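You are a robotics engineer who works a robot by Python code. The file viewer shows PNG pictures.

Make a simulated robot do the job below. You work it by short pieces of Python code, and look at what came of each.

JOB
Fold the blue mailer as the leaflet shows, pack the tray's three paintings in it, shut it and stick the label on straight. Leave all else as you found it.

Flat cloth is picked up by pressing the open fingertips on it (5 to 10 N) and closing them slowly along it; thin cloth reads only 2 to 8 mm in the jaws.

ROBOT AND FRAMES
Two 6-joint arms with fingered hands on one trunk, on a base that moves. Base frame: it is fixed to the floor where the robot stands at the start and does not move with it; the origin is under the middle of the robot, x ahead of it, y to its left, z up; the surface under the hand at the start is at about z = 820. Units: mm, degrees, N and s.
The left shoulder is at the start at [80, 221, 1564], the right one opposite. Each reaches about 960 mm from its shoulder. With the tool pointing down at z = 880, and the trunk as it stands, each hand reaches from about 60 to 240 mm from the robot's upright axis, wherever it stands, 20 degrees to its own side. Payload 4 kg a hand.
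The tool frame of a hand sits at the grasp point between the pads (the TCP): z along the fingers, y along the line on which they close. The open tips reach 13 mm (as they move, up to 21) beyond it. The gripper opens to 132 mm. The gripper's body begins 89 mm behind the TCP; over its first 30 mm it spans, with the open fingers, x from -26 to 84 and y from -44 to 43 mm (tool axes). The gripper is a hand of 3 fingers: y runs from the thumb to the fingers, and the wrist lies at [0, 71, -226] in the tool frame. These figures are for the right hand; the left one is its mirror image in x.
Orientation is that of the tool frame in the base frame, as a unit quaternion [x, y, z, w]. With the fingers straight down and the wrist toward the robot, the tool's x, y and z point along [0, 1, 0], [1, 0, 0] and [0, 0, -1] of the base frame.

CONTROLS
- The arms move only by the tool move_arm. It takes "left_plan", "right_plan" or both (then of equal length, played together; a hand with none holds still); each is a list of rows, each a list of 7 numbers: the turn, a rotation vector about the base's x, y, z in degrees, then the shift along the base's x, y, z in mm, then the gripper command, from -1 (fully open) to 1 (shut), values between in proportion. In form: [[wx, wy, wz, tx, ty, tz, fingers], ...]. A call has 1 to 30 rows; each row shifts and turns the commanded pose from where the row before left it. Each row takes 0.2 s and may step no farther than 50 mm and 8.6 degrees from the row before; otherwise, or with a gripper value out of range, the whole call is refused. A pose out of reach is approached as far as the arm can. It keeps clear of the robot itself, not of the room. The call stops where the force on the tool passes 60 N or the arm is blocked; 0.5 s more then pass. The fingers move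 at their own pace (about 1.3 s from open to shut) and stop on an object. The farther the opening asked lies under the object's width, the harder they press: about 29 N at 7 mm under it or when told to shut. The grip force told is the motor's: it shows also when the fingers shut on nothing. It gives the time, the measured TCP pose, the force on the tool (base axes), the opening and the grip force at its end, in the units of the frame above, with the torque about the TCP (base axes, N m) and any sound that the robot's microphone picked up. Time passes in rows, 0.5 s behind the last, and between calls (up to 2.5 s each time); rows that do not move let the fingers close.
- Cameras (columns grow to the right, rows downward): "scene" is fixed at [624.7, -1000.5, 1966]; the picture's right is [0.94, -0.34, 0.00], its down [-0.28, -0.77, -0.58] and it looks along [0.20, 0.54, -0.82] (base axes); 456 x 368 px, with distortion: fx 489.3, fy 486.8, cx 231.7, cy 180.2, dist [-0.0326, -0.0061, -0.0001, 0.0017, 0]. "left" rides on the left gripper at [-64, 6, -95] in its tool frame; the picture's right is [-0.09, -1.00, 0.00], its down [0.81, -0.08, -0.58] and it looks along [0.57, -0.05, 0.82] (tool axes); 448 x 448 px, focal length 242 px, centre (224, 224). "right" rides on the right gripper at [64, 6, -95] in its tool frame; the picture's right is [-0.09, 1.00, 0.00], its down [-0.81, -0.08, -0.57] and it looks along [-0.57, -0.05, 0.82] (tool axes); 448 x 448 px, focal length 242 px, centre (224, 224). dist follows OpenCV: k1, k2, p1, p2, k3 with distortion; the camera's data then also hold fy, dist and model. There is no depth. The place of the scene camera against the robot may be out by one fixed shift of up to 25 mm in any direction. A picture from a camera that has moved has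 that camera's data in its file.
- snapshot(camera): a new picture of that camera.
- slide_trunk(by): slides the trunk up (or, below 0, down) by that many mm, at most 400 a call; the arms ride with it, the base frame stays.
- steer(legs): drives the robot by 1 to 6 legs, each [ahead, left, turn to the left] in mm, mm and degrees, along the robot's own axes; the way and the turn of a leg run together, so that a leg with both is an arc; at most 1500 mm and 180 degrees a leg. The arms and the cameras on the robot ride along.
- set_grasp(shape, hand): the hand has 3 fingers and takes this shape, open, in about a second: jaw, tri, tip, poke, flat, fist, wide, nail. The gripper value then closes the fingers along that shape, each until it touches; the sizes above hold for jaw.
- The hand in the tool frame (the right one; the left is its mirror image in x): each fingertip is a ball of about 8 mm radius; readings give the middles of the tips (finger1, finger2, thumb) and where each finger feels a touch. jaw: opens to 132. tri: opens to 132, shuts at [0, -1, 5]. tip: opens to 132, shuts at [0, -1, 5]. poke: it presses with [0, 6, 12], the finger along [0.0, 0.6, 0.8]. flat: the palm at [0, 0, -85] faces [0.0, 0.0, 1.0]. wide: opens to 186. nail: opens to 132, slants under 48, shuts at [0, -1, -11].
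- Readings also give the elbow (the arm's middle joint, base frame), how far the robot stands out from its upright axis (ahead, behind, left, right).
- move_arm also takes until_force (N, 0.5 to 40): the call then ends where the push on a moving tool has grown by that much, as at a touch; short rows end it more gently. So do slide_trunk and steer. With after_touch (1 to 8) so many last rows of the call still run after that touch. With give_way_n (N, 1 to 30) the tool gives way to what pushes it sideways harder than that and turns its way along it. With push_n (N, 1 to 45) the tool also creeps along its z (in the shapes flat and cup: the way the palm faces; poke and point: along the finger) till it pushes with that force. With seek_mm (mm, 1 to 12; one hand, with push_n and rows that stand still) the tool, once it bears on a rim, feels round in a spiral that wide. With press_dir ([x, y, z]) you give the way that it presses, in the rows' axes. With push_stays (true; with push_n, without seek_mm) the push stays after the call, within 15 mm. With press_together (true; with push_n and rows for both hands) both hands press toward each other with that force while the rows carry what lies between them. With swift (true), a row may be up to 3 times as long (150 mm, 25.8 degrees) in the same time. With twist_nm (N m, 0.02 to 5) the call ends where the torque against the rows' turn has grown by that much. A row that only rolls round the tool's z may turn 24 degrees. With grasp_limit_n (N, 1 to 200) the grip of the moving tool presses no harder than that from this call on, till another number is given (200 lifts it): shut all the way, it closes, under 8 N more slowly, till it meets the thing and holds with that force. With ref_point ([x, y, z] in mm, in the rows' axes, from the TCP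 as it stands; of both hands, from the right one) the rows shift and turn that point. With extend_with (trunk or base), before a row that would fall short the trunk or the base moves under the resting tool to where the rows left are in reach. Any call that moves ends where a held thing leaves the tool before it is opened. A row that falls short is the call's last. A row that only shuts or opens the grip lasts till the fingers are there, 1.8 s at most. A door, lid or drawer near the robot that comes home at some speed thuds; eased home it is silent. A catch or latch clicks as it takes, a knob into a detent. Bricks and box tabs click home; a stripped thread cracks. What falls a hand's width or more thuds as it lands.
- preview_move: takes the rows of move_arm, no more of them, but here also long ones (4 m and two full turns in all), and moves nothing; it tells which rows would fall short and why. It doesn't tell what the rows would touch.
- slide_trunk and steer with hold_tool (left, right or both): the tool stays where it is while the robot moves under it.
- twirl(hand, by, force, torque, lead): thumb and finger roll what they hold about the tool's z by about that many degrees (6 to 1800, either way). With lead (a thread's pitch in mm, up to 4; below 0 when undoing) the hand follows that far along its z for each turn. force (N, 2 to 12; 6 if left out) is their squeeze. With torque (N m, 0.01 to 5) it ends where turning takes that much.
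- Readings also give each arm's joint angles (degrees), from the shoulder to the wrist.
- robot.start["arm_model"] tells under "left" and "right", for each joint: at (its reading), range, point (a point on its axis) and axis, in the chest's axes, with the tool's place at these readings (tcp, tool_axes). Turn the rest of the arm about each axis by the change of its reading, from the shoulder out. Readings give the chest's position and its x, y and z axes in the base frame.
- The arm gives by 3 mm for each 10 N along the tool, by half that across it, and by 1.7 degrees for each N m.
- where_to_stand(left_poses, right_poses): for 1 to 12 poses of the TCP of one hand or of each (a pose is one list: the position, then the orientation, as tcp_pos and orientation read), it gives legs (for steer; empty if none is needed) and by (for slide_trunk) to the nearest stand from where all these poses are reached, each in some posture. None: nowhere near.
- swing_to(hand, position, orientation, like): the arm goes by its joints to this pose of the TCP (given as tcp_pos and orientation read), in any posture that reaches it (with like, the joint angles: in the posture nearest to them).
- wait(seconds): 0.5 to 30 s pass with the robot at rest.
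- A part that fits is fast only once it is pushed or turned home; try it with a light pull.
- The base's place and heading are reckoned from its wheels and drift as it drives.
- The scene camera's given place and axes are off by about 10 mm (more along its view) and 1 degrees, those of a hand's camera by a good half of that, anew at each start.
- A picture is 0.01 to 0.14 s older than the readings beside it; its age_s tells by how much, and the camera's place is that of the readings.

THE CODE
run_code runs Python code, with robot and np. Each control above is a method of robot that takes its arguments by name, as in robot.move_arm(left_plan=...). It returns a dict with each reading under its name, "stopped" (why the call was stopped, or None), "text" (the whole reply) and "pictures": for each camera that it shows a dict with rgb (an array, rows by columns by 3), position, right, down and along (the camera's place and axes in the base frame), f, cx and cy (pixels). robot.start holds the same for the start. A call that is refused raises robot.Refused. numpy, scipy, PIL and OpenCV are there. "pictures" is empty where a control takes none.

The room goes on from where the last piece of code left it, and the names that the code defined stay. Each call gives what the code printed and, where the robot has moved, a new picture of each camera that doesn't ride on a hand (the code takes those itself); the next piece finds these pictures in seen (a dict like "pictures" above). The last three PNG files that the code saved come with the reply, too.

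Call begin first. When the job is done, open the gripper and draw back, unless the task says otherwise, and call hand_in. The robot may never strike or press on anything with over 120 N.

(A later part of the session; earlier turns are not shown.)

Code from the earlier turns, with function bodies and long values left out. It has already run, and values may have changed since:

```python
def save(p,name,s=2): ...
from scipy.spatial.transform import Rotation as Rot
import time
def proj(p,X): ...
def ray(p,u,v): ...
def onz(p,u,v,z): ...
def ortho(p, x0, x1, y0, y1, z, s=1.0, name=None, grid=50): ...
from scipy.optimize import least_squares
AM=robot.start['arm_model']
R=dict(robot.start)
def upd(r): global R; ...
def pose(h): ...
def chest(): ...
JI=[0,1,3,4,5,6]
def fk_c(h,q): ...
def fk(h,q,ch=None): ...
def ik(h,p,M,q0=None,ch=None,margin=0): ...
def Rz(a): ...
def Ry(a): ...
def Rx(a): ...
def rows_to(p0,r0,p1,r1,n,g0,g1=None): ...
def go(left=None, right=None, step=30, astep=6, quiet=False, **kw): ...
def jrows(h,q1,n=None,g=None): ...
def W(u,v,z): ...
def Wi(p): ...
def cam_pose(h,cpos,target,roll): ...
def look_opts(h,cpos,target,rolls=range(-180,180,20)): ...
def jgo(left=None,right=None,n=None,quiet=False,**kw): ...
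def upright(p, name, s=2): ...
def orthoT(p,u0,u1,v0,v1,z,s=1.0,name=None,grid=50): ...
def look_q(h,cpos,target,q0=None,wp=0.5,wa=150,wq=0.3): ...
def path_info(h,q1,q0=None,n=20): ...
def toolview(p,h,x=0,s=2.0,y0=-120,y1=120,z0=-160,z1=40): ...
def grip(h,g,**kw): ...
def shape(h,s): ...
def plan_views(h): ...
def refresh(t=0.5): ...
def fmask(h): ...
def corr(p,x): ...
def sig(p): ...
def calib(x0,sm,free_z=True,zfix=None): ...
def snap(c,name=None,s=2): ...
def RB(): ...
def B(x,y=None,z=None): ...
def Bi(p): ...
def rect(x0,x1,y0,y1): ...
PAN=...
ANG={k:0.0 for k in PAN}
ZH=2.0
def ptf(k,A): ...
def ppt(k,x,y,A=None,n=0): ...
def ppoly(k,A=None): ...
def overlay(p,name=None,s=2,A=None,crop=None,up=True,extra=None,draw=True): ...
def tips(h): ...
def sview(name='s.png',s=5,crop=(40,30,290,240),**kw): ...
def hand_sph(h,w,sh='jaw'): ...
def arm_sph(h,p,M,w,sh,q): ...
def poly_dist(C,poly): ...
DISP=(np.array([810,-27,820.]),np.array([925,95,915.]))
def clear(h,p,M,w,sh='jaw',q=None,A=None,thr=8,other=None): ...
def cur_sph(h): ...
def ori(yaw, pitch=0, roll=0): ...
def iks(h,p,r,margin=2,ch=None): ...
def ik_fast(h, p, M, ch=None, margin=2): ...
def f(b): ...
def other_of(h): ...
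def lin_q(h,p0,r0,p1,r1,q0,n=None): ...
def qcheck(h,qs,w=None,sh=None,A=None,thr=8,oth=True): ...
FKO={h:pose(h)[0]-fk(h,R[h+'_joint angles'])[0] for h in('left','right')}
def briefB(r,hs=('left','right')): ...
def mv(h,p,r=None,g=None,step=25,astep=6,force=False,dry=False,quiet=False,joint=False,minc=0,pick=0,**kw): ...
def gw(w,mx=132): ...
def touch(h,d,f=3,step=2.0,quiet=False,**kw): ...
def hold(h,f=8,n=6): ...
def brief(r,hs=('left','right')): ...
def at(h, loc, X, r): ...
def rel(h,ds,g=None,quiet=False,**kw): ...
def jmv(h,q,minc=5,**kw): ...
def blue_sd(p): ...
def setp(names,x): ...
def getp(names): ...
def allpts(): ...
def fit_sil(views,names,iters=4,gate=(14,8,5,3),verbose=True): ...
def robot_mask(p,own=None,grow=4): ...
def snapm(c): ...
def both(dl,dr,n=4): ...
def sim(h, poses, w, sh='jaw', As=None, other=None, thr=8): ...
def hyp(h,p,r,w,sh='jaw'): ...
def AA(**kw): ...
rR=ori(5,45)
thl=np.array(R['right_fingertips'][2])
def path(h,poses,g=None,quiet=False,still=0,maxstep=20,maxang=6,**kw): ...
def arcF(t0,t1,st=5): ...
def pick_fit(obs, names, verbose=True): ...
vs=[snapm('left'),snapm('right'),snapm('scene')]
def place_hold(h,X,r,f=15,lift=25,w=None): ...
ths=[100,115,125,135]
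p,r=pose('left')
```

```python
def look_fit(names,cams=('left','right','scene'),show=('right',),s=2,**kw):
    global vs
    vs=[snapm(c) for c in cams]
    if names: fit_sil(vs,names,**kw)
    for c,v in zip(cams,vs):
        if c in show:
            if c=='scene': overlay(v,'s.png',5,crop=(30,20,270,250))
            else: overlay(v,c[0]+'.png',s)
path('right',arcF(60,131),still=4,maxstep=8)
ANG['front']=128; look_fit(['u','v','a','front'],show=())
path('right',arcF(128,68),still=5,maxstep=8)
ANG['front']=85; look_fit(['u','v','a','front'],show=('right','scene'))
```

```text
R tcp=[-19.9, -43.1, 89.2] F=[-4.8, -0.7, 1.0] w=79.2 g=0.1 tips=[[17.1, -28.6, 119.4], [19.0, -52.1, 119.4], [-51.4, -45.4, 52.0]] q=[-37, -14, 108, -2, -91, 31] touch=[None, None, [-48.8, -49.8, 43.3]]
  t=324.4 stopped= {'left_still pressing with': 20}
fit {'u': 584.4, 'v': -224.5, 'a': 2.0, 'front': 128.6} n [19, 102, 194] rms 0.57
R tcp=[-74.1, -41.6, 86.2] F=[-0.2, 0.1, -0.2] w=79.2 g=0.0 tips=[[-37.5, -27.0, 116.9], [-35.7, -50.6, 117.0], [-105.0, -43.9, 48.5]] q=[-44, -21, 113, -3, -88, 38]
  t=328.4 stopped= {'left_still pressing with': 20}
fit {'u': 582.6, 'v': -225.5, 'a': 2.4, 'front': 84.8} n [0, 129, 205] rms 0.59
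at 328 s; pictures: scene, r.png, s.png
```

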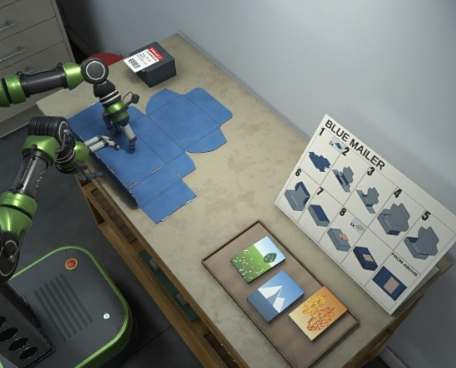

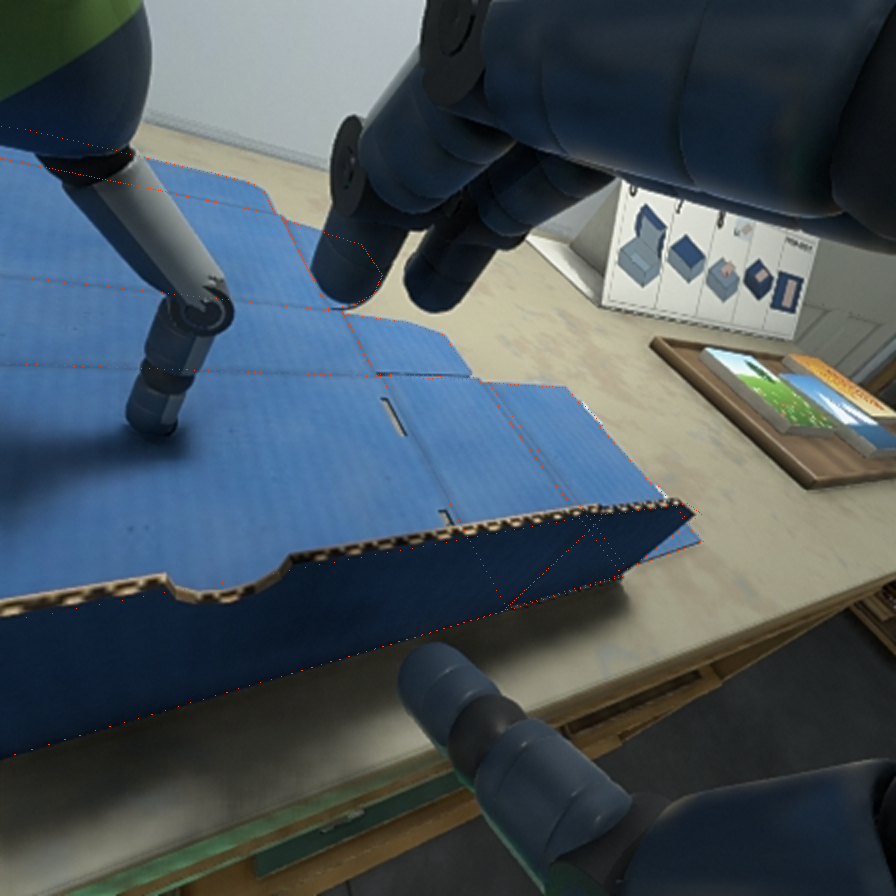

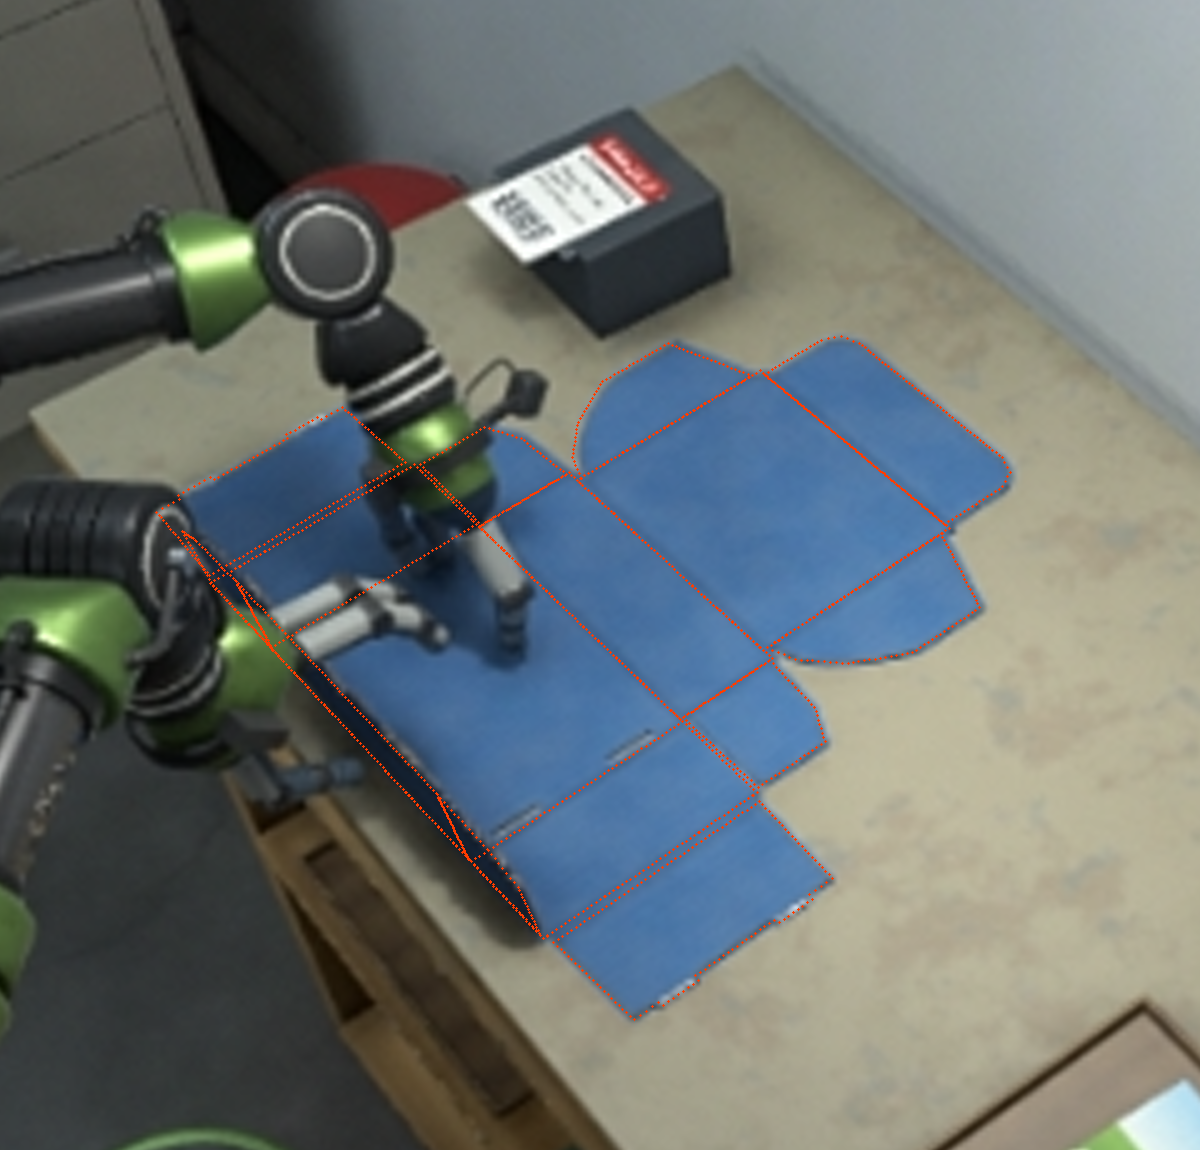

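```python
ANG['front']=86
p,r=pose('right'); path('right',[(p+RB().apply([-15,0,0]),r),(p+RB().apply([-15,0,70]),r),(p+RB().apply([0,-230,90]),r)])
def score(h,p,r,w,sh,A,skip=('t3',),other=None,q0=None,skipk=None):
    o=ik_fast(h,p-FKO[h],r.as_matrix(),margin=5)
    if not o: return None
    q=o[0] if q0 is None else min(o,key=lambda a:np.abs(a-q0).max())
    C,rad,L=arm_sph(h,p,r.as_matrix(),w,sh,q); Cb=Bi(C); keep=np.array([l not in skip for l in L]); best=(1e9,'','')
    for k in PAN:
        d=poly_dist(Cb,ppoly(k,A))-rad-1
        if skipk is None or k in skipk: d=np.where(keep,d,1e9)
        i=np.argmin(d)
        if d[i]<best[0]: best=(d[i],k,L[i])
    Ct=Wi(C); d=np.where(keep&(Ct[:,0]>479-rad),Cb[:,2]-rad,1e9); i=np.argmin(d)
    if d[i]<best[0]: best=(d[i],'table',L[i])
    d=np.linalg.norm(np.maximum(0,np.maximum(DISP[0]-Ct,Ct-DISP[1])),axis=1)-rad-10; i=np.argmin(d)
    if d[i]<best[0]: best=(d[i],'disp',L[i])
    if other is not None:
        C2,r2,L2=other; D=np.linalg.norm(C[:,None]-C2[None],axis=2)-rad[:,None]-r2[None]-10; i,j=np.unravel_index(np.argmin(D),D.shape)
        if D[i,j]<best[0]: best=(D[i,j],'other:'+L2[j],L[i])
    return round(float(best[0]),1),best[1],best[2],q.round().astype(int)[JI].tolist()
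def tiploc(w,sh='jaw',which='t'):
    S,L=hand_sph('right',w,sh); i=[j for j,l in enumerate(L) if l==which+'3'][-1]; return np.array([0,S[i,1],S[i,2]])
oL=hyp('left',B(-8,5,17),ori(165,0),60); sim('left',[(B(-8,5,17),ori(165,0))]*2,60,As=[AA(back=0),AA(back=92)])
t0=time.time()
for th_ in(19,45,70,92):
    A=AA(back=th_); X=ppt('back',140,-90,A,-11); out=[]
    for w in(60,90):
      for yaw in(90,105,120):
        for pitch in(40,50,60):
          for phi in(0,20,40):
            r=RB()*Ry(-phi)*RB().inv()*ori(yaw,pitch); s=score('right',at('right',tiploc(w),X,r),r,w,'jaw',A,('t3','t2'),oL)
            if s: out.append((s,w,yaw,pitch,phi))
    out.sort(key=lambda t:-t[0][0]); print(th_,X.round())
    for o in out[:6]: print('   ',o)
print(time.time()-t0)
```

```text
R tcp=[-76.2, -254.7, 175.9] F=[-0.1, 0.3, 0.4] w=79.2 g=0.1 tips=[[-39.5, -240.4, 206.6], [-37.8, -263.9, 206.6], [-107.2, -256.7, 138.3]] q=[14, -29, 134, 2, -99, -20]
  t=332.2 stopped= {'left_still pressing with': 20, 'right hand out of reach, approached as far as the arm can': "row 17 (row 17: the arm would meet the robot's body; short by 17.0 mm and 0.0 degrees)"}
0 [-8.  5. 17.] [ -35   -6   91  -19  -50 -149] {'base': (0.7, 'f3'), 'front': (1.6, 'f1'), 'table': (3.7, 'f3')}
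1 [-8.  5. 17.] [ -35   -6   91  -19  -50 -149] {'base': (0.7, 'f3'), 'front': (1.6, 'f1'), 'table': (3.7, 'f3')}
19 [140. -90.  12.]
    ((13.2, 'beR', 't1', [-12, 7, 78, -3, -66, -80]), 90, 90, 40, 20)
    ((12.3, 'beR', 't1', [-10, 22, 60, 0, -83, -83]), 90, 90, 40, 0)
    ((8.7, 'wingR', 't1', [-10, 25, 56, 0, -81, -98]), 90, 105, 40, 0)
    ((8.2, 'other:t1', 'f3', [-12, 9, 77, -3, -66, -95]), 90, 105, 40, 20)
    ((7.9, 'wingR', 't1', [-7, 4, 77, 9, -46, -124]), 60, 120, 50, 40)
    ((7.4, 'other:t1', 'f2', [-13, 1, 81, -9, -42, -106]), 60, 120, 40, 40)
45 [129. -90.  39.]
    ((12.1, 'wingR', 't1', [-12, 5, 86, -3, -71, -80]), 90, 90, 40, 20)
    ((6.1, 'beR', 't1', [-7, -5, 88, 11, -43, -96]), 90, 90, 50, 40)
    ((6.0, 'wingR', 't1', [-12, 7, 84, -3, -71, -95]), 90, 105, 40, 20)
    ((5.4, 'beR', 't1', [-6, 5, 83, 10, -69, -91]), 90, 90, 50, 20)
    ((4.3, 'beR', 't1', [0, 13, 70, 21, -71, -116]), 60, 105, 60, 20)
    ((3.8, 'beR', 't1', [-12, -5, 88, -8, -44, -77]), 60, 90, 40, 40)
70 [109. -90.  57.]
    ((5.2, 'beR', 't1', [0, -1, 86, 26, -55, -125]), 60, 105, 60, 40)
    ((3.4, 'beR', 't1', [-13, -9, 95, -8, -47, -77]), 60, 90, 40, 40)
    ((1.9, 'wingR', 't1', [-6, -5, 92, 11, -50, -110]), 60, 105, 50, 40)
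    ((0.1, 'wingR', 't1', [-1, -3, 90, 25, -56, -123]), 90, 105, 60, 40)
    ((-0.5, 'wingR', 't1', [-13, -7, 95, -8, -49, -92]), 60, 105, 40, 40)
    ((-1.5, 'wingR', 'cam', [-13, 2, 93, -3, -75, -80]), 90, 90, 40, 20)
92 [ 86. -90.  65.]
    ((-8.5, 'wingR', 'palm', [0, -1, 91, 22, -73, -100]), 90, 90, 60, 20)
    ((-8.7, 'lid', 'f3', [1, 0, 88, 23, -72, -102]), 60, 90, 60, 20)
    ((-9.4, 'lid', 'f1', [-2, 24, 58, 17, -93, -122]), 60, 120, 60, 0)
    ((-9.7, 'wingR', 'palm', [-11, -2, 96, -3, -75, -81]), 60, 90, 40, 20)
    ((-9.7, 'lid', 'f1', [-3, 23, 62, 17, -96, -120]), 90, 120, 60, 0)
    ((-9.8, 'lid', 'f2', [0, 18, 68, 19, -92, -108]), 60, 105, 60, 0)
3.009647846221924
at 332 s; pictures: scene
```

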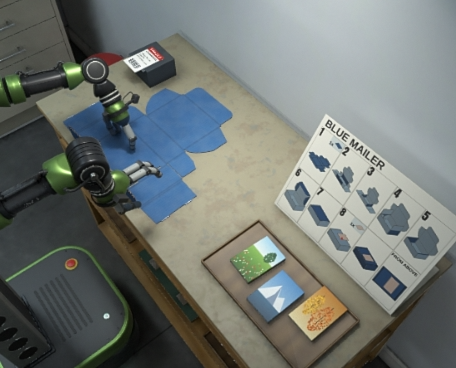

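```python
p,r=pose('left'); path('left',[(p+[0,0,110],r)],quiet=True)
r=upd(robot.steer(legs=[[-55,0,0]])); refresh(); print(Wi([*R['robot x, y, heading'][:2],0]),R['robot x, y, heading'][2])
FKO={h:pose(h)[0]-fk(h,R[h+'_joint angles'])[0] for h in('left','right')}; print(FKO)
look_fit(['u','v','a','front'],show=('left',))
def floc(w,which,sh='jaw'):
    if which=='t': return tiploc(w,sh,'t')
    a=tiploc(w,sh,'f'); return a+[{'f+':12,'f-':-12,'f':0}[which],0,0]
t0=time.time(); out=[]
ths=(40,65,90,115,133)
for w,wh in((0,'f+'),(0,'f-'),(60,'t'),(132,'t'),(60,'f+'),(60,'f-')):
  for yaw in range(-180,180,30):
    for pitch in(-40,-20,0,20,40,60):
      for roll in(-40,-20,0,20,40):
        r=ori(yaw,pitch,roll); ss=[]
        for th_ in ths[::-1]:
            A=AA(back=th_); X=ppt('back',138,-85,A,-11)
            s=score('right',at('right',floc(w,wh),X,r),r,w,'jaw',A,('t3','f3'),None,skipk=('back','beR'))
            if s is None or s[0]<0: break
            ss.append(s)
        if len(ss)>=3: out.append((len(ss),min(s[0] for s in ss),w,wh,yaw,pitch,roll,[s[:3] for s in ss],ss[-1][3]))
out.sort(key=lambda t:(-t[0],-t[1]))
for o in out[:14]: print(o)
print(time.time()-t0)
```

```text
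[  94.32132834 -222.55025729    0.        ] 18.7
{'left': array([ 4.20523863,  2.24487644, -0.39392153]), 'right': array([ 3.86082289,  2.04880743, -0.83384605])}
fit {'u': 584.3, 'v': -224.3, 'a': 1.9, 'front': 89.4} n [18, 82, 238] rms 0.59
(3, 2.7, 132, 't', 30, 20, 20, [(5.6, 'lid', 't3'), (5.3, 'lid', 't3'), (2.7, 'lid', 't3')], [-10, 45, 29, 10, -100, -27])
(3, 2.1, 132, 't', -30, 0, 20, [(5.6, 'lid', 't3'), (5.1, 'lid', 't3'), (2.1, 'lid', 't2')], [-1, 48, 17, 33, -95, 15])
(3, 1.3, 132, 't', -60, 0, 0, [(5.6, 'lid', 't3'), (5.4, 'lid', 't3'), (1.3, 'wingR', 'cam')], [-2, 37, 39, 34, -98, 58])
23.696502447128296
at 336 s; pictures: scene, l.png
```

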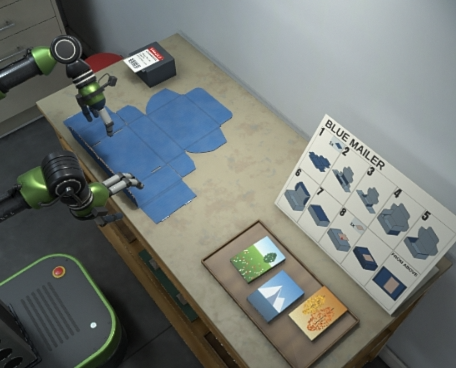

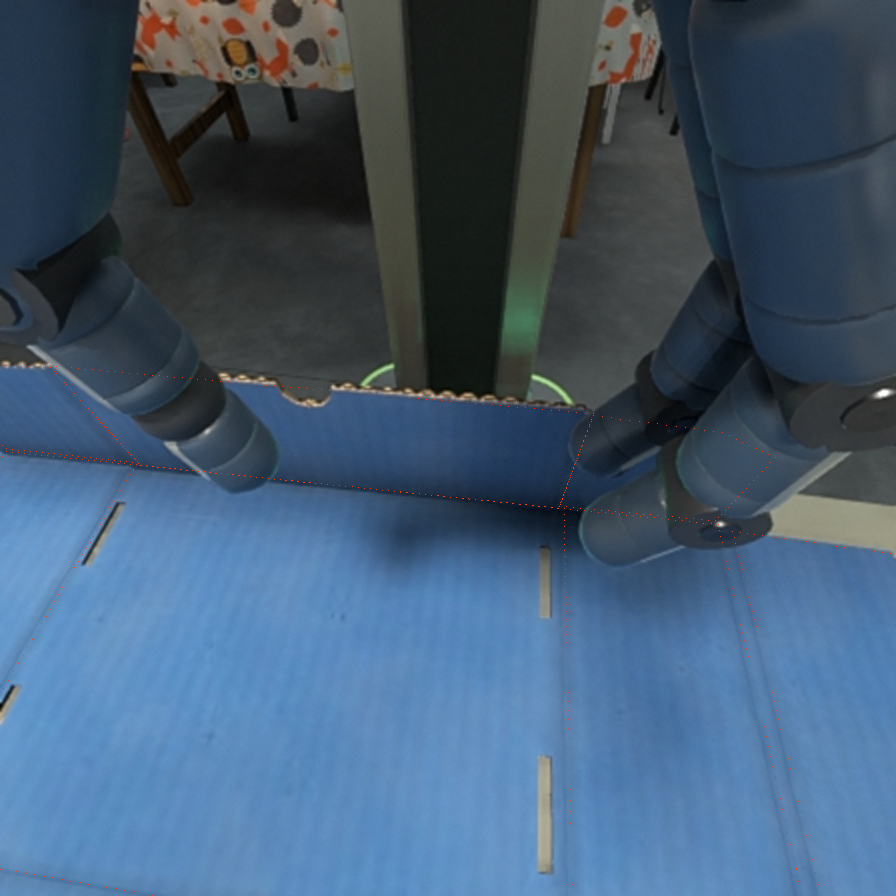

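```python
def clr_all(h,p,M,w,sh,q,polys,other=None,skip=(),skipk=None):
    C,rad,L=arm_sph(h,p,M,w,sh,q); Cb=Bi(C); keep=np.array([l not in skip for l in L]); D=[];N=[]
    for k,pl in polys.items():
        c=pl.mean(0); 
        d=poly_dist(Cb,pl)-rad-1
        if skipk is None or k in skipk: d=np.where(keep,d,99)
        D.append(d); N.append(k)
    Ct=Wi(C); D.append(np.where(Ct[:,0]>479-rad,Cb[:,2]-rad+np.where(keep,0,8),99)); N.append('table')
    D.append(np.linalg.norm(np.maximum(0,np.maximum(DISP[0]-Ct,Ct-DISP[1])),axis=1)-rad-10); N.append('disp')
    D.append(1030-Ct[:,0]-rad); N.append('wall')
    if other is not None:
        C2,r2,L2=other; D.append((np.linalg.norm(C[:,None]-C2[None],axis=2)-r2[None]).min(1)-rad-12); N.append('other')
    D=np.array(D); i,j=np.unravel_index(np.argmin(D),D.shape)
    return D.min(0),(round(float(D[i,j]),1),N[i],L[j])
def opt_pose(h,q0,w,loc,X,A,sh='jaw',other=None,skip=(),skipk=None,marg=10,wq=0.15,panels=None,extra=None,Xw=(3,3,3)):
    m=AM[h]; polys={k:ppoly(k,A) for k in (panels or PAN)}; q0=np.array(q0,float)
    lo=np.array([m['range'][i][0]+8 for i in JI],float); hi=np.array([m['range'][i][1]-8 for i in JI],float); lo[2]=22; hi[2]=128
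    def full(x):
        q=np.zeros(7); q[JI]=x; return q
    def f(x,info=False):
        q=full(x); p,M,_=fk(h,q); p=p+FKO[h]; d,inf=clr_all(h,p,M,w,sh,q,polys,other,skip,skipk)
        c=Bi(p+M@loc); e=X(c) if callable(X) else (c-X)*np.array(Xw)
        if info: return q,p,Rot.from_matrix(M),inf,np.linalg.norm(e)
        return np.r_[e,np.maximum(0,marg-d),wq*(x-q0[JI]),extra(p,M,q) if extra else []]
    s=least_squares(f,np.clip(q0[JI],lo+1e-3,hi-1e-3),bounds=(lo,hi),max_nfev=30,diff_step=1e-3,x_scale=5)
    return f(s.x,True)
def inplane(k,A,x0,x1,y0,y1,n):
    M,t=ptf(k,A)
    def X(c):
        l=M.T@(c-t); return 3*np.array([l[0]-np.clip(l[0],x0,x1),l[1]-np.clip(l[1],y0,y1),l[2]-ZH-n])
    return X
def flatc(k,A,c):
    M,t=ptf(k,A); return M.T@(c-t)-[0,0,ZH]
oL=hyp('left',B(5,15,17),ori(165,0),56)
PB=['base','front','back','lid','tuck','beR','wingR','feR','sideR']
for w in(90,132):
    r=RB()*Ry(-15)*RB().inv()*ori(90,45); A=AA(back=19); q=ik_fast('right',at('right',tiploc(w),ppt('back',145,-88,A,-11),r),r.as_matrix())[0]
    print('w',w); t0=time.time()
    for th_ in(19,30,40,50,60,70,80,90,100,110,120,133):
        A=AA(back=th_)
        q,p,r,inf,e=opt_pose('right',q,w,tiploc(w),inplane('back',A,130,215,-88,-70,-11),A,other=oL if th_<=90 else None,skip=('t3','t2'),panels=PB)
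        print(th_,q.round().astype(int)[JI],flatc('back',A,Bi(p+r.apply(tiploc(w)))).round(),inf,round(e,1))
    print(time.time()-t0)
```

```text
w 90
19 [ -8  22  58   4 -65 -86] [153. -87. -11.] (11.6, 'wingR', 't1') 0.0
30 [ -6  21  61   8 -69 -87] [149. -88. -11.] (9.7, 'beR', 't1') 0.0
40 [ -6  22  65   9 -71 -86] [188. -88. -11.] (6.0, 'wingR', 't1') 1.2
50 [ -5  19  67  12 -75 -82] [144. -88. -11.] (7.2, 'beR', 't1') 1.4
60 [ -6  12  77  10 -74 -70] [144. -88. -11.] (9.6, 'beR', 't1') 0.0
70 [ -7   4  85   8 -63 -69] [143. -85. -11.] (9.8, 'lid', 'f3') 0.1
80 [ -8  -2  94   6 -56 -70] [167. -88. -11.] (7.9, 'wingR', 't1') 0.8
90 [ -9 -10 103   6 -44 -68] [210. -88. -11.] (9.4, 'wingR', 't1') 0.3
100 [ -6 -11 101  14 -49 -66] [184. -88. -11.] (-9.7, 'lid', 'f2') 0.8
110 [  0 -15 102  37 -52 -50] [205. -88. -11.] (9.7, 'tuck', 'f1') 0.1
120 [  0 -16 101  37 -53 -50] [194. -86. -11.] (13.5, 'wingR', 'palm') 0.0
133 [ -9 -10 107  10 -69 -90] [198. -70. -11.] (8.7, 'wingR', 't1') 0.4
8.836669921875
w 132
19 [-10  21  62   3 -68 -84] [153. -87. -11.] (16.2, 'table', 't3') 0.0
30 [-11  23  64   4 -68 -85] [187. -70. -11.] (22.2, 'wingR', 't1') 0.0
40 [-10  23  69   6 -72 -85] [215. -70. -11.] (19.5, 'wingR', 't1') 0.0
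50 [ -8  17  71  11 -75 -88] [130. -70. -11.] (10.8, 'other', 'f3') 0.0
60 [ -8  14  75  12 -76 -79] [130. -70. -11.] (9.1, 'wingR', 't1') 0.2
70 [ -7   7  85  11 -70 -78] [140. -83. -11.] (9.8, 'wingR', 't1') 0.1
80 [ -6  -1  91  14 -59 -74] [141. -88. -11.] (9.8, 'wingR', 'cam') 0.0
90 [ -6  -6  98  21 -55 -75] [177. -70. -11.] (9.7, 'wingR', 't1') 0.1
100 [ -6 -14 107  21 -46 -79] [212. -76. -11.] (9.7, 'wingR', 't1') 0.5
110 [ -3 -21 103  46 -33 -54] [215. -88. -11.] (9.8, 'tuck', 'f2') 0.2
120 [ -4 -22 102  46 -34 -54] [203. -86. -11.] (14.4, 'tuck', 'f1') 0.0
133 [ -5 -24 101  43 -33 -46] [192. -88. -11.] (8.0, 'wingR', 't1') 0.8
8.658841371536255
at 336 s; pictures: none, as the robot has not moved
```

```python
for w,q in((132,[-10,45,0,29,10,-100,-27]),(132,[-2,37,0,39,34,-98,58]),(0,[0,30,0,50,20,-80,-90]),(60,[0,35,0,45,20,-90,-40])):
    print('w',w); loc=floc(w,'t' if w else 'f-')
    for th_ in(133,120,105,90,80,70,60,50):
        A=AA(back=th_)
        q,p,r,inf,e=opt_pose('right',q,w,loc,inplane('back',A,130,190,-88,-70,-11),A,other=None,skip=('t3','t2') if w else('f3','t3'),panels=PB)
        S,L=hand_sph('right',w); fl=flatc('back',A,Bi(p+r.apply(floc(w,'f'))))
        print(th_,q.round().astype(int)[JI],flatc('back',A,Bi(p+r.apply(loc))).round(),'fingers',fl.round(),inf,round(e,1))
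```

```text
w 132
133 [  -9   43   27   13 -102  -30] [130. -76. -11.] fingers [  68.  -20. -134.] (39.6, 'wingR', 't1') 0.0
120 [  -9   44   28   13 -102  -30] [132. -76. -11.] fingers [ 102.  -20. -146.] (31.3, 'wingR', 't1') 0.0
105 [  -9   44   28   13 -102  -30] [137. -75. -11.] fingers [ 147.  -20. -149.] (19.2, 'wingR', 't1') 0.0
90 [ -10   48   29   11 -106  -35] [180. -70. -11.] fingers [ 228.   -1. -134.] (9.4, 'lid', 't1') 0.2
80 [  -7   45   35    9 -101  -84] [185. -88. -11.] fingers [292.  14. -32.] (8.7, 'wingR', 't1') 0.4
70 [  9  14  70  51 -78 -70] [190. -88. -11.] fingers [ 337. -105.    8.] (7.1, 'wingR', 't1') 0.9
60 [  7  15  67  48 -74 -67] [190. -88. -11.] fingers [ 333. -102.   30.] (9.8, 'wingR', 't1') 0.1
50 [  5  16  65  45 -71 -63] [190. -88. -11.] fingers [325. -98.  52.] (12.3, 'wingR', 't1') 0.0
w 132
133 [ -2  35  38  38 -99  67] [130. -75. -11.] fingers [  81. -211.  -44.] (25.4, 'table', 'f3') 0.0
120 [ -2  35  39  38 -99  67] [132. -75. -11.] fingers [  93. -212.  -55.] (33.3, 'table', 'f3') 0.0
105 [ -2  36  39  38 -99  67] [136. -79. -11.] fingers [ 112. -217.  -62.] (10.0, 'wingR', 'cam') 0.0
90 [  -1   38   40   37 -101   61] [157. -88. -11.] fingers [ 147. -220.  -79.] (8.7, 'wingR', 't1') 0.4
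80 [ -1  43  35  38 -99  86] [190. -88. -11.] fingers [ 190. -236.  -30.] (7.7, 'wingR', 't1') 0.8
70 [  0  26  65  37 -98  43] [190. -86. -11.] fingers [ 242. -202.  -89.] (7.2, 'wingR', 't1') 1.1
60 [ -1  26  64  35 -92  42] [190. -88. -11.] fingers [ 260. -206.  -69.] (16.4, 'wingR', 't1') 0.0
50 [ -2  26  63  33 -87  42] [190. -88. -11.] fingers [ 273. -207.  -46.] (24.0, 'wingR', 't1') 0.0
w 0
133 [ -12   33   45   -7  -98 -115] [170. -70. -11.] fingers [180. -76.  -8.] (8.0, 'lid', 'f2') 1.1
120 [ -11   37   41   -7 -101 -115] [184. -70. -12.] fingers [193. -76.  -6.] (2.9, 'lid', 'f2') 2.8
105 [  -9   39   40   -7 -102 -109] [190. -88. -14.] fingers [197. -92.  -6.] (-3.8, 'lid', 'f2') 9.1
90 [  -9   50   22  -10 -100  -91] [190. -88. -18.] fingers [196. -89.  -7.] (-6.2, 'lid', 'f2') 20.0
80 [ -13   50   22  -18  -89 -108] [190. -88. -11.] fingers [193. -93.  -1.] (-10.0, 'lid', 'f1') 0.6
70 [ -10   32   56   -2  -74 -149] [193. -89.  -7.] fingers [ 191. -100.   -3.] (-6.7, 'wingR', 'palm') 16.1
60 [ -10   23   68   -1  -59 -157] [191. -88.  -9.] fingers [ 188. -100.   -8.] (-3.0, 'wingR', 'palm') 8.1
50 [ -11   21   69   -7  -49 -153] [189. -88. -10.] fingers [ 186. -100.  -10.] (-9.7, 'wingR', 't1') 3.1
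w 60
133 [ -4  30  45  16 -97 -78] [130. -70. -11.] fingers [148. -26. -72.] (8.6, 'beR', 't1') 0.6
120 [ -5  32  45  13 -96 -82] [131. -70. -11.] fingers [166. -22. -59.] (9.8, 'beR', 't1') 0.0
105 [  -6   37   42    8 -103  -84] [160. -86. -11.] fingers [202. -32. -46.] (9.8, 'wingR', 'cam') 0.0
90 [  -6   40   42    7 -104  -86] [190. -85. -11.] fingers [240. -30. -30.] (9.5, 'wingR', 't1') 0.2
80 [   6   40   29   37  -87 -114] [194. -90. -10.] fingers [268. -74.   1.] (0.6, 'wingR', 'f2') 12.3
70 [   6   43   22   36  -83 -104] [193. -91. -14.] fingers [267. -74.  -2.] (-0.6, 'wingR', 'f2') 16.0
60 [   7   39   22   44  -72 -117] [168. -88. -11.] fingers [233. -76.  29.] (9.4, 'wingR', 't1') 0.2
50 [   6   38   23   44  -67 -118] [165. -88. -11.] fingers [218. -72.  43.] (9.6, 'wingR', 't1') 0.1
at 336 s; pictures: none, as the robot has not moved
```

```python
def thumb_dir(w):
    S,L=hand_sph('right',w); i=[j for j,l in enumerate(L) if l=='t3'][-1]; j=[j for j,l in enumerate(L) if l=='t1'][-1]
    d=S[i,:3]-S[j,:3]; return d/np.linalg.norm(d)
def slope_extra(k,A,w,mx=15):
    Mk,_=ptf(k,A); n=RB().apply(Mk[:,2]); d=thumb_dir(w)
    return lambda p,M,q:[1.5*max(0,np.degrees(np.arcsin(-(M@d)@n))-mx)]
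PLAN1={}
for w in(70,95):
    r=RB()*Ry(-10)*RB().inv()*ori(95,58); A=AA(back=19); q=ik_fast('right',at('right',tiploc(w),ppt('back',145,-85,A,-11),r),r.as_matrix())[0]
    print('w',w); PLAN1[w]=[]
    for th_ in(19,30,40,50,60,70,80,90):
        A=AA(back=th_)
        q,p,r,inf,e=opt_pose('right',q,w,tiploc(w),inplane('back',A,140,160,-86,-80,-11),A,other=oL,skip=('t3','t2'),panels=PB,extra=slope_extra('back',A,w),marg=8)
        PLAN1[w].append((th_,p,r,q))
        print(th_,q.round().astype(int)[JI],flatc('back',A,Bi(p+r.apply(tiploc(w)))).round(),'dir',RB().inv().apply(r.apply(thumb_dir(w))).round(2),inf,round(e,1))
```

```text
w 70
19 [  -1   34   35   21  -62 -106] [152. -86. -11.] dir [-0.03  0.96 -0.27] (3.0, 'wingR', 't1') 1.6
30 [   1   33   37   27  -65 -110] [152. -86. -11.] dir [-0.04  0.98 -0.18] (3.7, 'beR', 't1') 1.3
40 [   4   32   34   40  -64 -120] [156. -86. -11.] dir [-0.03  1.   -0.01] (6.8, 'wingR', 't1') 0.4
50 [   6   33   32   46  -67 -122] [160. -86. -11.] dir [0.   0.99 0.11] (7.6, 'beR', 't1') 0.2
60 [   7   32   32   47  -70 -125] [158. -85. -11.] dir [-0.05  0.99  0.15] (7.9, 'beR', 't1') 0.0
70 [   7   32   32   47  -73 -127] [154. -81. -11.] dir [-0.11  0.98  0.17] (8.0, 'beR', 't1') 0.0
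80 [  10   30   33   57  -74 -135] [160. -86. -11.] dir [-0.12  0.95  0.29] (7.8, 'beR', 't1') 0.0
90 [  10   35   22   56  -78 -131] [160. -87. -12.] dir [-0.06  0.93  0.35] (0.0, 'wingR', 'f1') 3.5
w 95
19 [   0   30   40   28  -63 -105] [155. -85. -10.] dir [ 0.1   0.93 -0.36] (3.8, 'beR', 't1') 1.6
30 [   3   29   41   36  -64 -112] [155. -85. -12.] dir [ 0.09  0.96 -0.25] (2.0, 'beR', 't1') 2.4
40 [   5   26   45   43  -66 -111] [160. -86. -11.] dir [ 0.16  0.98 -0.13] (2.8, 'beR', 't1') 1.7
50 [   7   24   46   50  -66 -120] [160. -86. -11.] dir [ 0.13  0.99 -0.05] (3.5, 'beR', 't1') 1.1
60 [   8   23   47   52  -69 -122] [160. -86. -11.] dir [ 0.09  1.   -0.01] (4.7, 'beR', 't1') 1.0
70 [   8   24   47   51  -72 -132] [153. -86. -11.] dir [-0.07  1.   -0.04] (7.3, 'beR', 't1') 0.3
80 [   8   24   48   51  -75 -134] [150. -81. -11.] dir [-0.12  0.99 -0.04] (8.0, 'beR', 't1') 0.0
90 [  10   21   50   56  -76 -138] [155. -86. -11.] dir [-0.11  0.99  0.04] (7.9, 'wingR', 'f1') 0.0
at 336 s; pictures: none, as the robot has not moved
```

```python
ANG['front']=87
grip('right',gw(95)); thl=np.array(R['right_fingertips'][2]); print(thl,tiploc(95))
_,p19,r19,q19=PLAN1[95][0]
pre=p19+RB().apply([25,-150,60])
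mv('right',pre+[0,0,60],r19); 
grip('left',gw(40))
rL=ori(180,0); Xg=ppt('front',-128,38)
mv('left',B(Xg+[0,0,85]),rL)
look_fit(['u','v','a','front'],show=('left',))
Xg=ppt('front',-128,38)
mv('left',B(Xg+[0,0,5]),rL)
r=grip('left',1,grasp_limit_n=12); brief(refresh(),['left'])
overlay(snap('left'),'l2.png',2)
```

```text
[  0.  -57.5   4.5] [  0.         -56.71264368   4.        ]
R tcp=[170.4, -214.3, 186.5] F=[0.3, 0.5, 0.2] w=94.0 g=0.1 tips=[[151.3, -186.4, 230.8], [174.5, -186.2, 235.4], [179.6, -234.9, 133.4]] q=[15, 34, 54, 27, -86, -110]
  t=341.2 stopped= 
L tcp=[-79.9, 38.0, 136.3] F=[-0.3, 0.3, 1.1] w=39.5 g=0.0 tips=[[-108.0, 49.8, 130.7], [-108.1, 26.2, 131.5], [-50.2, 38.7, 131.7]] q=[-35, -10, 115, -24, -74, -142]
  t=353.0 stopped= 
fit {'u': 588.1, 'v': -224.4, 'a': 1.6, 'front': 94.8} n [139, 104, 152] rms 1.26
L tcp=[-71.1, 36.7, 57.7] F=[-0.0, -0.3, 0.3] w=39.5 g=0.1 tips=[[-99.3, 48.2, 51.9], [-99.2, 24.6, 52.6], [-41.4, 37.6, 53.3]] q=[-34, -9, 101, -26, -61, -137]
  t=354.3 stopped= 
L tcp=[-71.5, 36.7, 57.6] F=[0.1, 0.6, 0.4] w=0.0 g=12.1 tips=[[-79.2, 48.8, 52.8], [-79.0, 24.8, 52.5], [-64.9, 36.8, 53.2]] q=[-34, -9, 101, -26, -61, -137] touch=[[-73.3, 47.5, 52.7], [-74.5, 24.9, 52.5], [-71.1, 36.7, 54.0]]
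  t=356.9 stopped=
at 357 s; pictures: scene, l.png, l2.png
```

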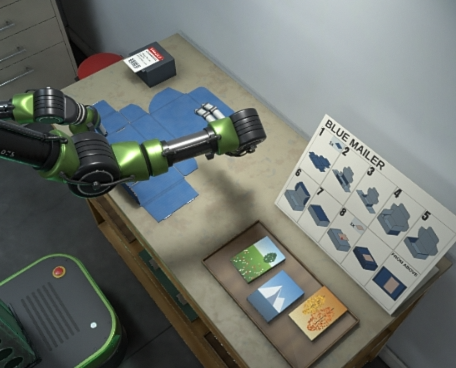

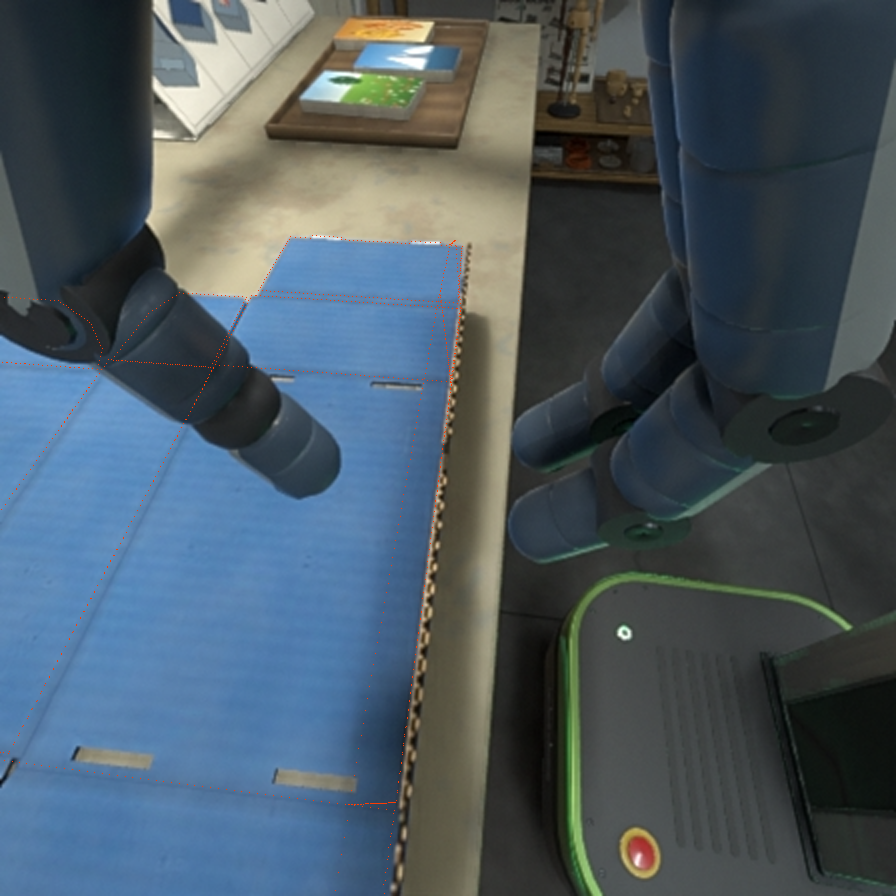

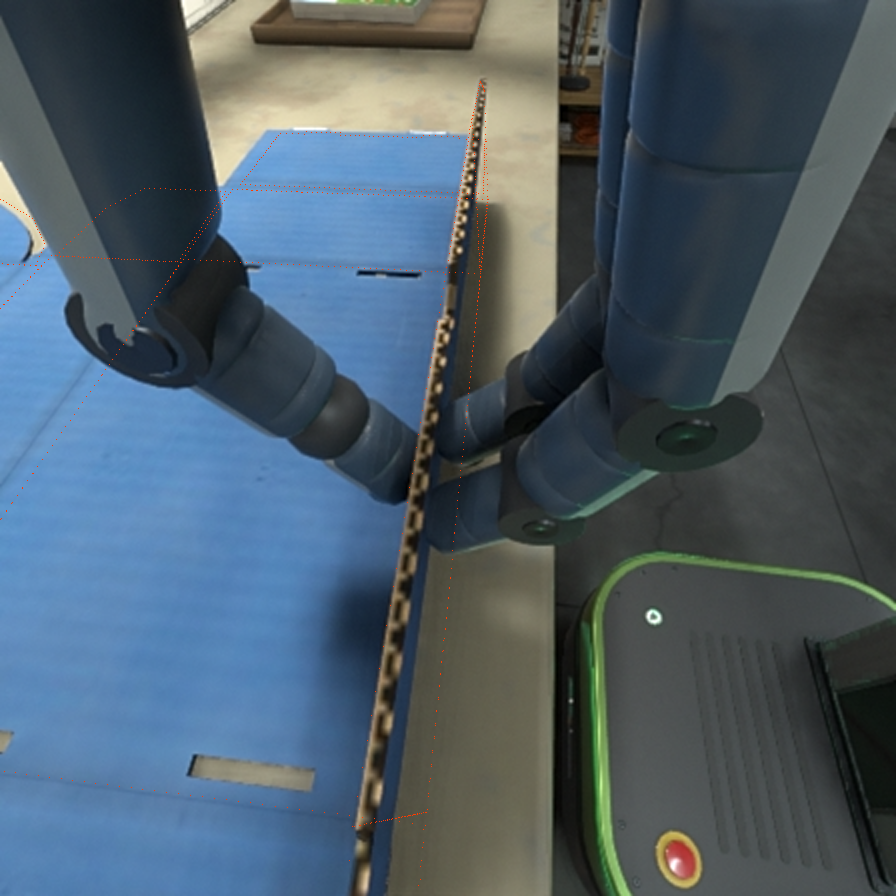

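```python
rel('left',[[0,0,6]]*10+[[0,0,0]]*3)
_,p19,r19,q19=PLAN1[95][0]
tip19=Bi(p19+r19.apply(tiploc(95))); print(tip19)
def thumb_at(X,r=None):
    r=r or pose('right')[1]; return (at('right',R['right_fingertips'][2],X,r),r)
sim('right',[thumb_at([160,-200,14],r19),thumb_at([152,-140,13],r19)],95)
mv('right',*thumb_at([162,-205,50],r19))
mv('right',*thumb_at([162,-205,16],r19))
overlay(snap('right'),'r.png',2.5); sview(crop=(30,20,270,250))
```

```text
L tcp=[-72.0, 38.4, 117.8] F=[-0.5, 0.3, -0.6] w=0.0 g=12.1 tips=[[-79.7, 50.5, 113.0], [-79.5, 26.5, 112.7], [-65.3, 38.4, 113.4]] q=[-34, -9, 111, -24, -70, -142] touch=[[-74.1, 49.2, 113.7], [-73.4, 25.4, 112.6], [-70.8, 38.4, 113.8]]
  t=359.5 stopped= 
[151.14792728 -83.99615833  17.59576669]
0 [ 151. -179.   67.] [  12   43   16   31  -59 -122] {'table': (6.6, 't3')}
1 [ 143. -119.   66.] [   6   32   36   29  -64 -112] {'beR': (5.0, 't3'), 'table': (5.6, 't3')}
R tcp=[152.8, -185.2, 103.7] F=[-0.1, 0.0, 0.5] w=94.0 g=0.0 tips=[[133.2, -157.3, 147.7], [156.4, -156.9, 152.5], [162.5, -206.0, 50.8]] q=[13, 34, 40, 28, -72, -114]
  t=360.9 stopped= 
Traceback (most recent call last):
  File "code59", line 9, in <module>
    mv('right',*thumb_at([162,-205,16],r19))
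    ~~^^^^^^^^^^^^^^^^^^^^^^^^^^^^^^^^^^^^^^
  File "code31", line 35, in mv
    if not o: raise Exception('unreachable')
              ^^^^^^^^^^^^^^^^^^^^^^^^^^^^^^
Exception: unreachable
at 361 s; pictures: scene
```

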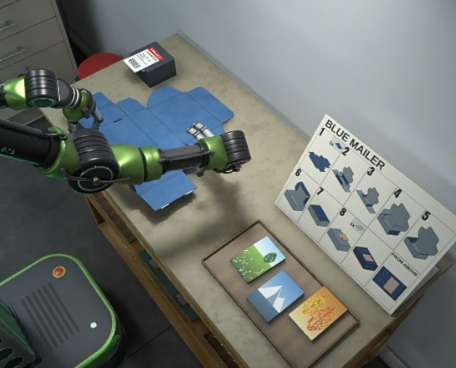

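```python
r=upd(robot.slide_trunk(by=-50,hold_tool='both')); brief(r); refresh()
def upfko():
    for h in FKO: FKO[h]=pose(h)[0]-fk(h,R[h+'_joint angles'])[0]
upfko(); print(FKO)
mv('right',*thumb_at([162,-205,16],r19))
overlay(snap('right'),'r.png',2.5); sview(crop=(30,20,270,250))
```

```text
L tcp=[-71.9, 38.4, 117.7] F=[-0.7, 0.4, 0.5] w=0.0 g=11.8 tips=[[-79.6, 50.4, 112.9], [-79.4, 26.4, 112.6], [-65.2, 38.4, 113.3]] q=[-34, -8, 118, -24, -77, -145] touch=[[-74.3, 49.1, 113.2], [-74.5, 26.4, 112.7], [-71.1, 37.7, 114.2]]
R tcp=[152.9, -185.1, 103.7] F=[0.2, 0.5, -0.4] w=94.0 g=0.1 tips=[[133.4, -157.1, 147.8], [156.6, -156.7, 152.5], [162.4, -205.8, 50.7]] q=[13, 30, 54, 27, -82, -109]
  t=362.5 stopped= 
{'left': array([ 2.33538003, -0.28109702, -0.57567797]), 'right': array([ 2.03514108, -0.97802057, -2.27033894])}
R tcp=[153.0, -182.7, 68.1] F=[-0.2, -0.3, -0.3] w=94.0 g=0.1 tips=[[133.6, -154.7, 112.2], [156.9, -154.5, 116.9], [162.3, -203.5, 15.1]] q=[13, 32, 46, 28, -75, -112]
  t=364.8 stopped=
at 365 s; pictures: scene, r.png, s.png
```

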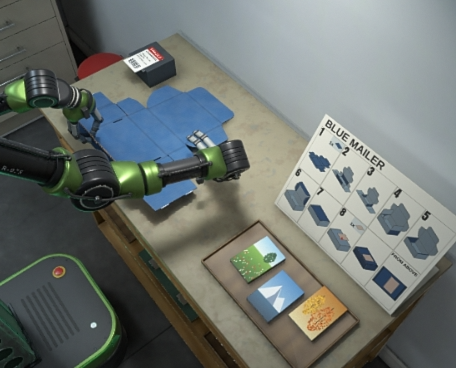

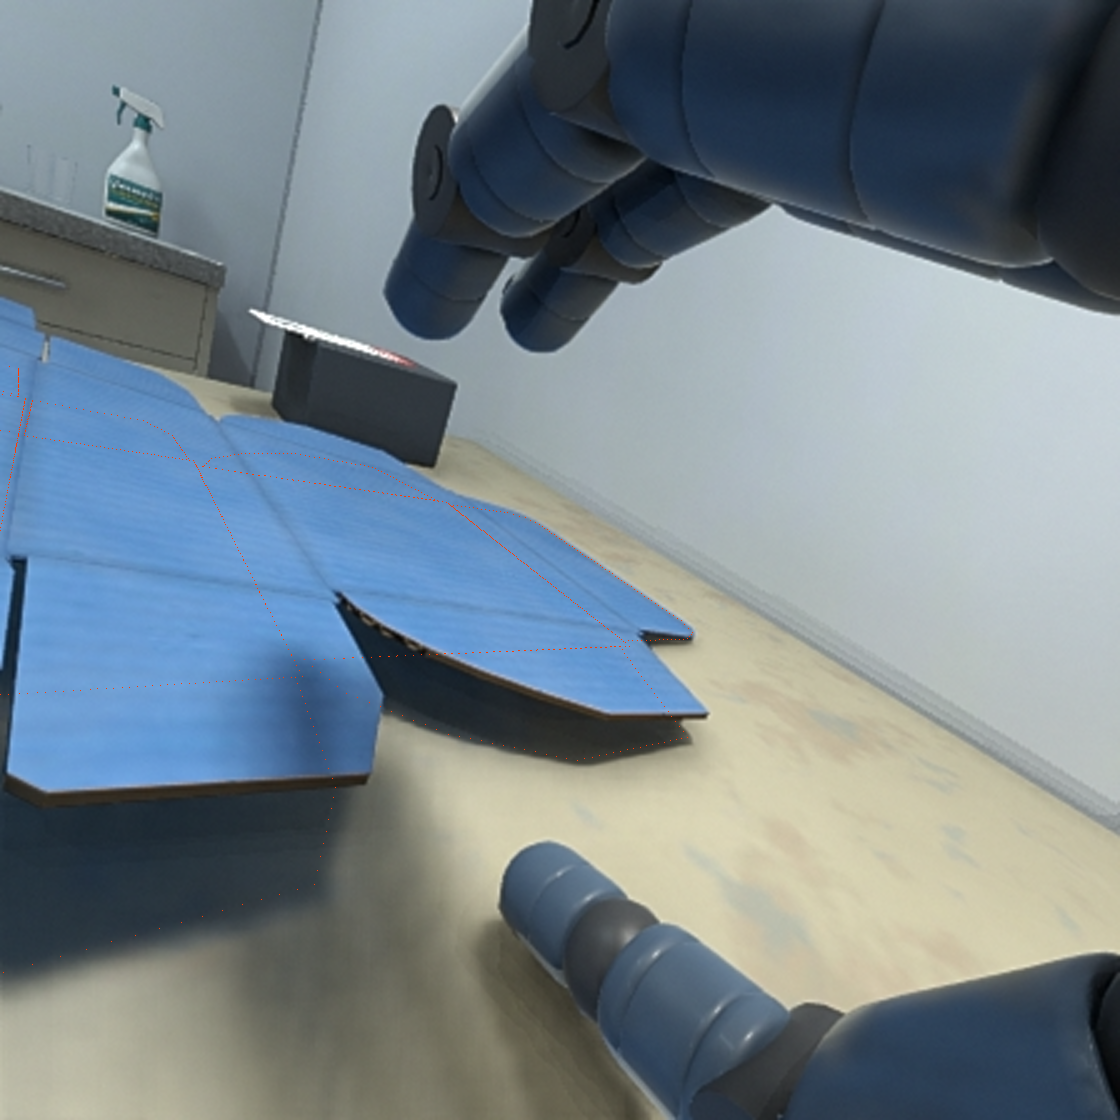

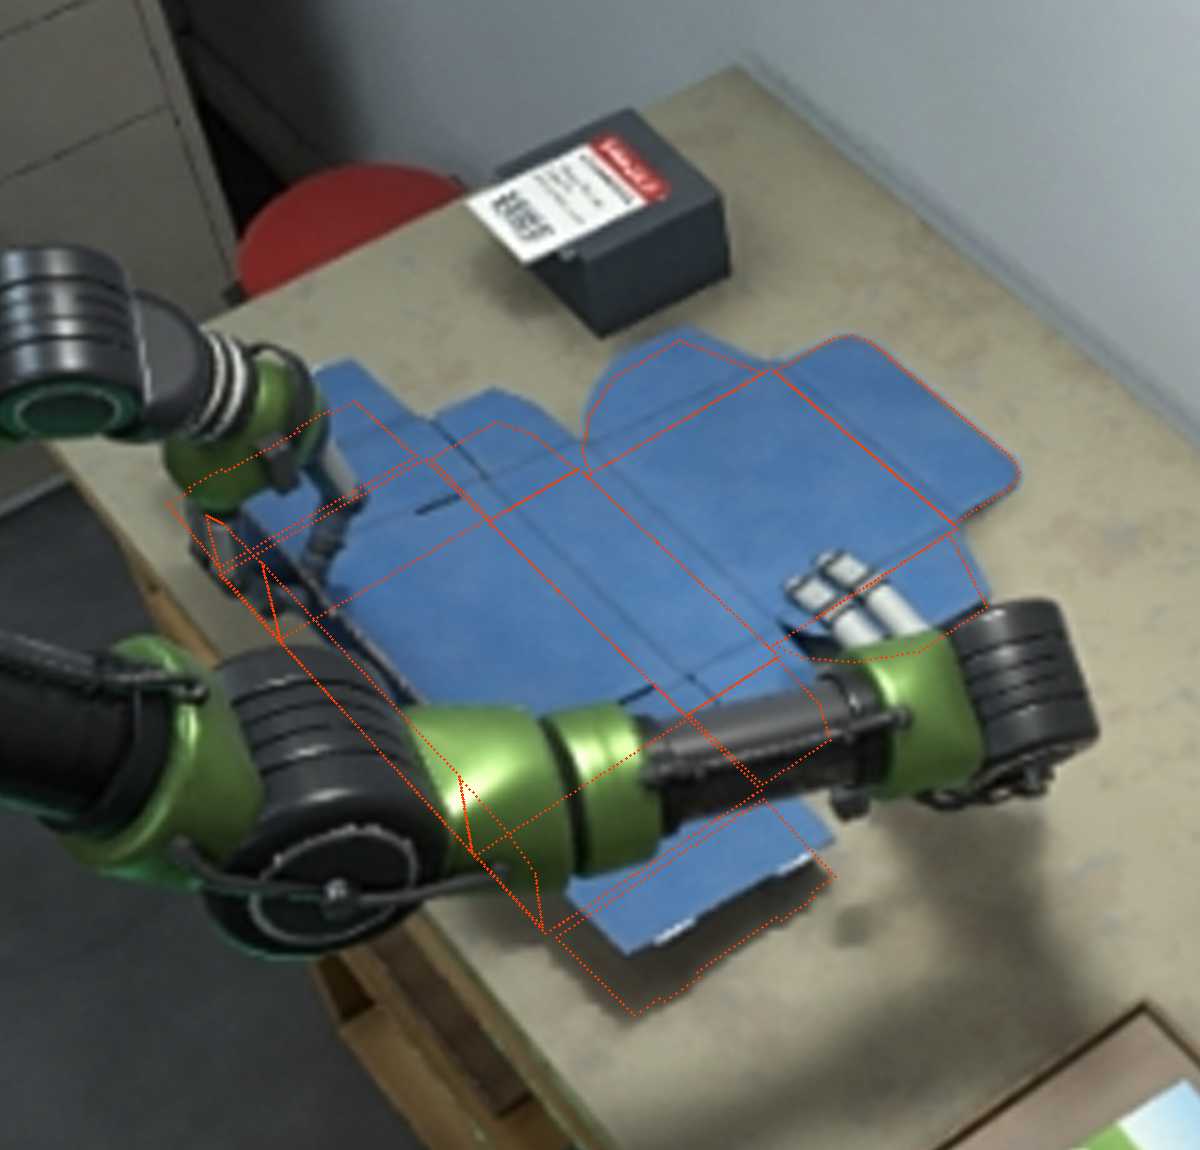

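```python
path('right',[thumb_at([160,-170,12.5],r19),thumb_at([154,-82,12.5],r19)],maxstep=8,until_force=4,still=2)
overlay(snap('right'),'r.png',2.5,draw=False)
```

```text
R tcp=[145.2, -74.5, 65.6] F=[1.5, -1.3, -1.7] w=94.4 g=0.0 tips=[[125.4, -46.5, 109.6], [148.6, -46.1, 114.4], [155.0, -95.3, 12.7]] q=[2, 26, 55, 26, -73, -101] touch=[None, None, [142.0, -137.0, 26.7]]
  t=370.2 stopped=stopped in row 17 (right hand): the force on the tool changed by as much as was asked; the
at 370 s; pictures: scene, r.png
```

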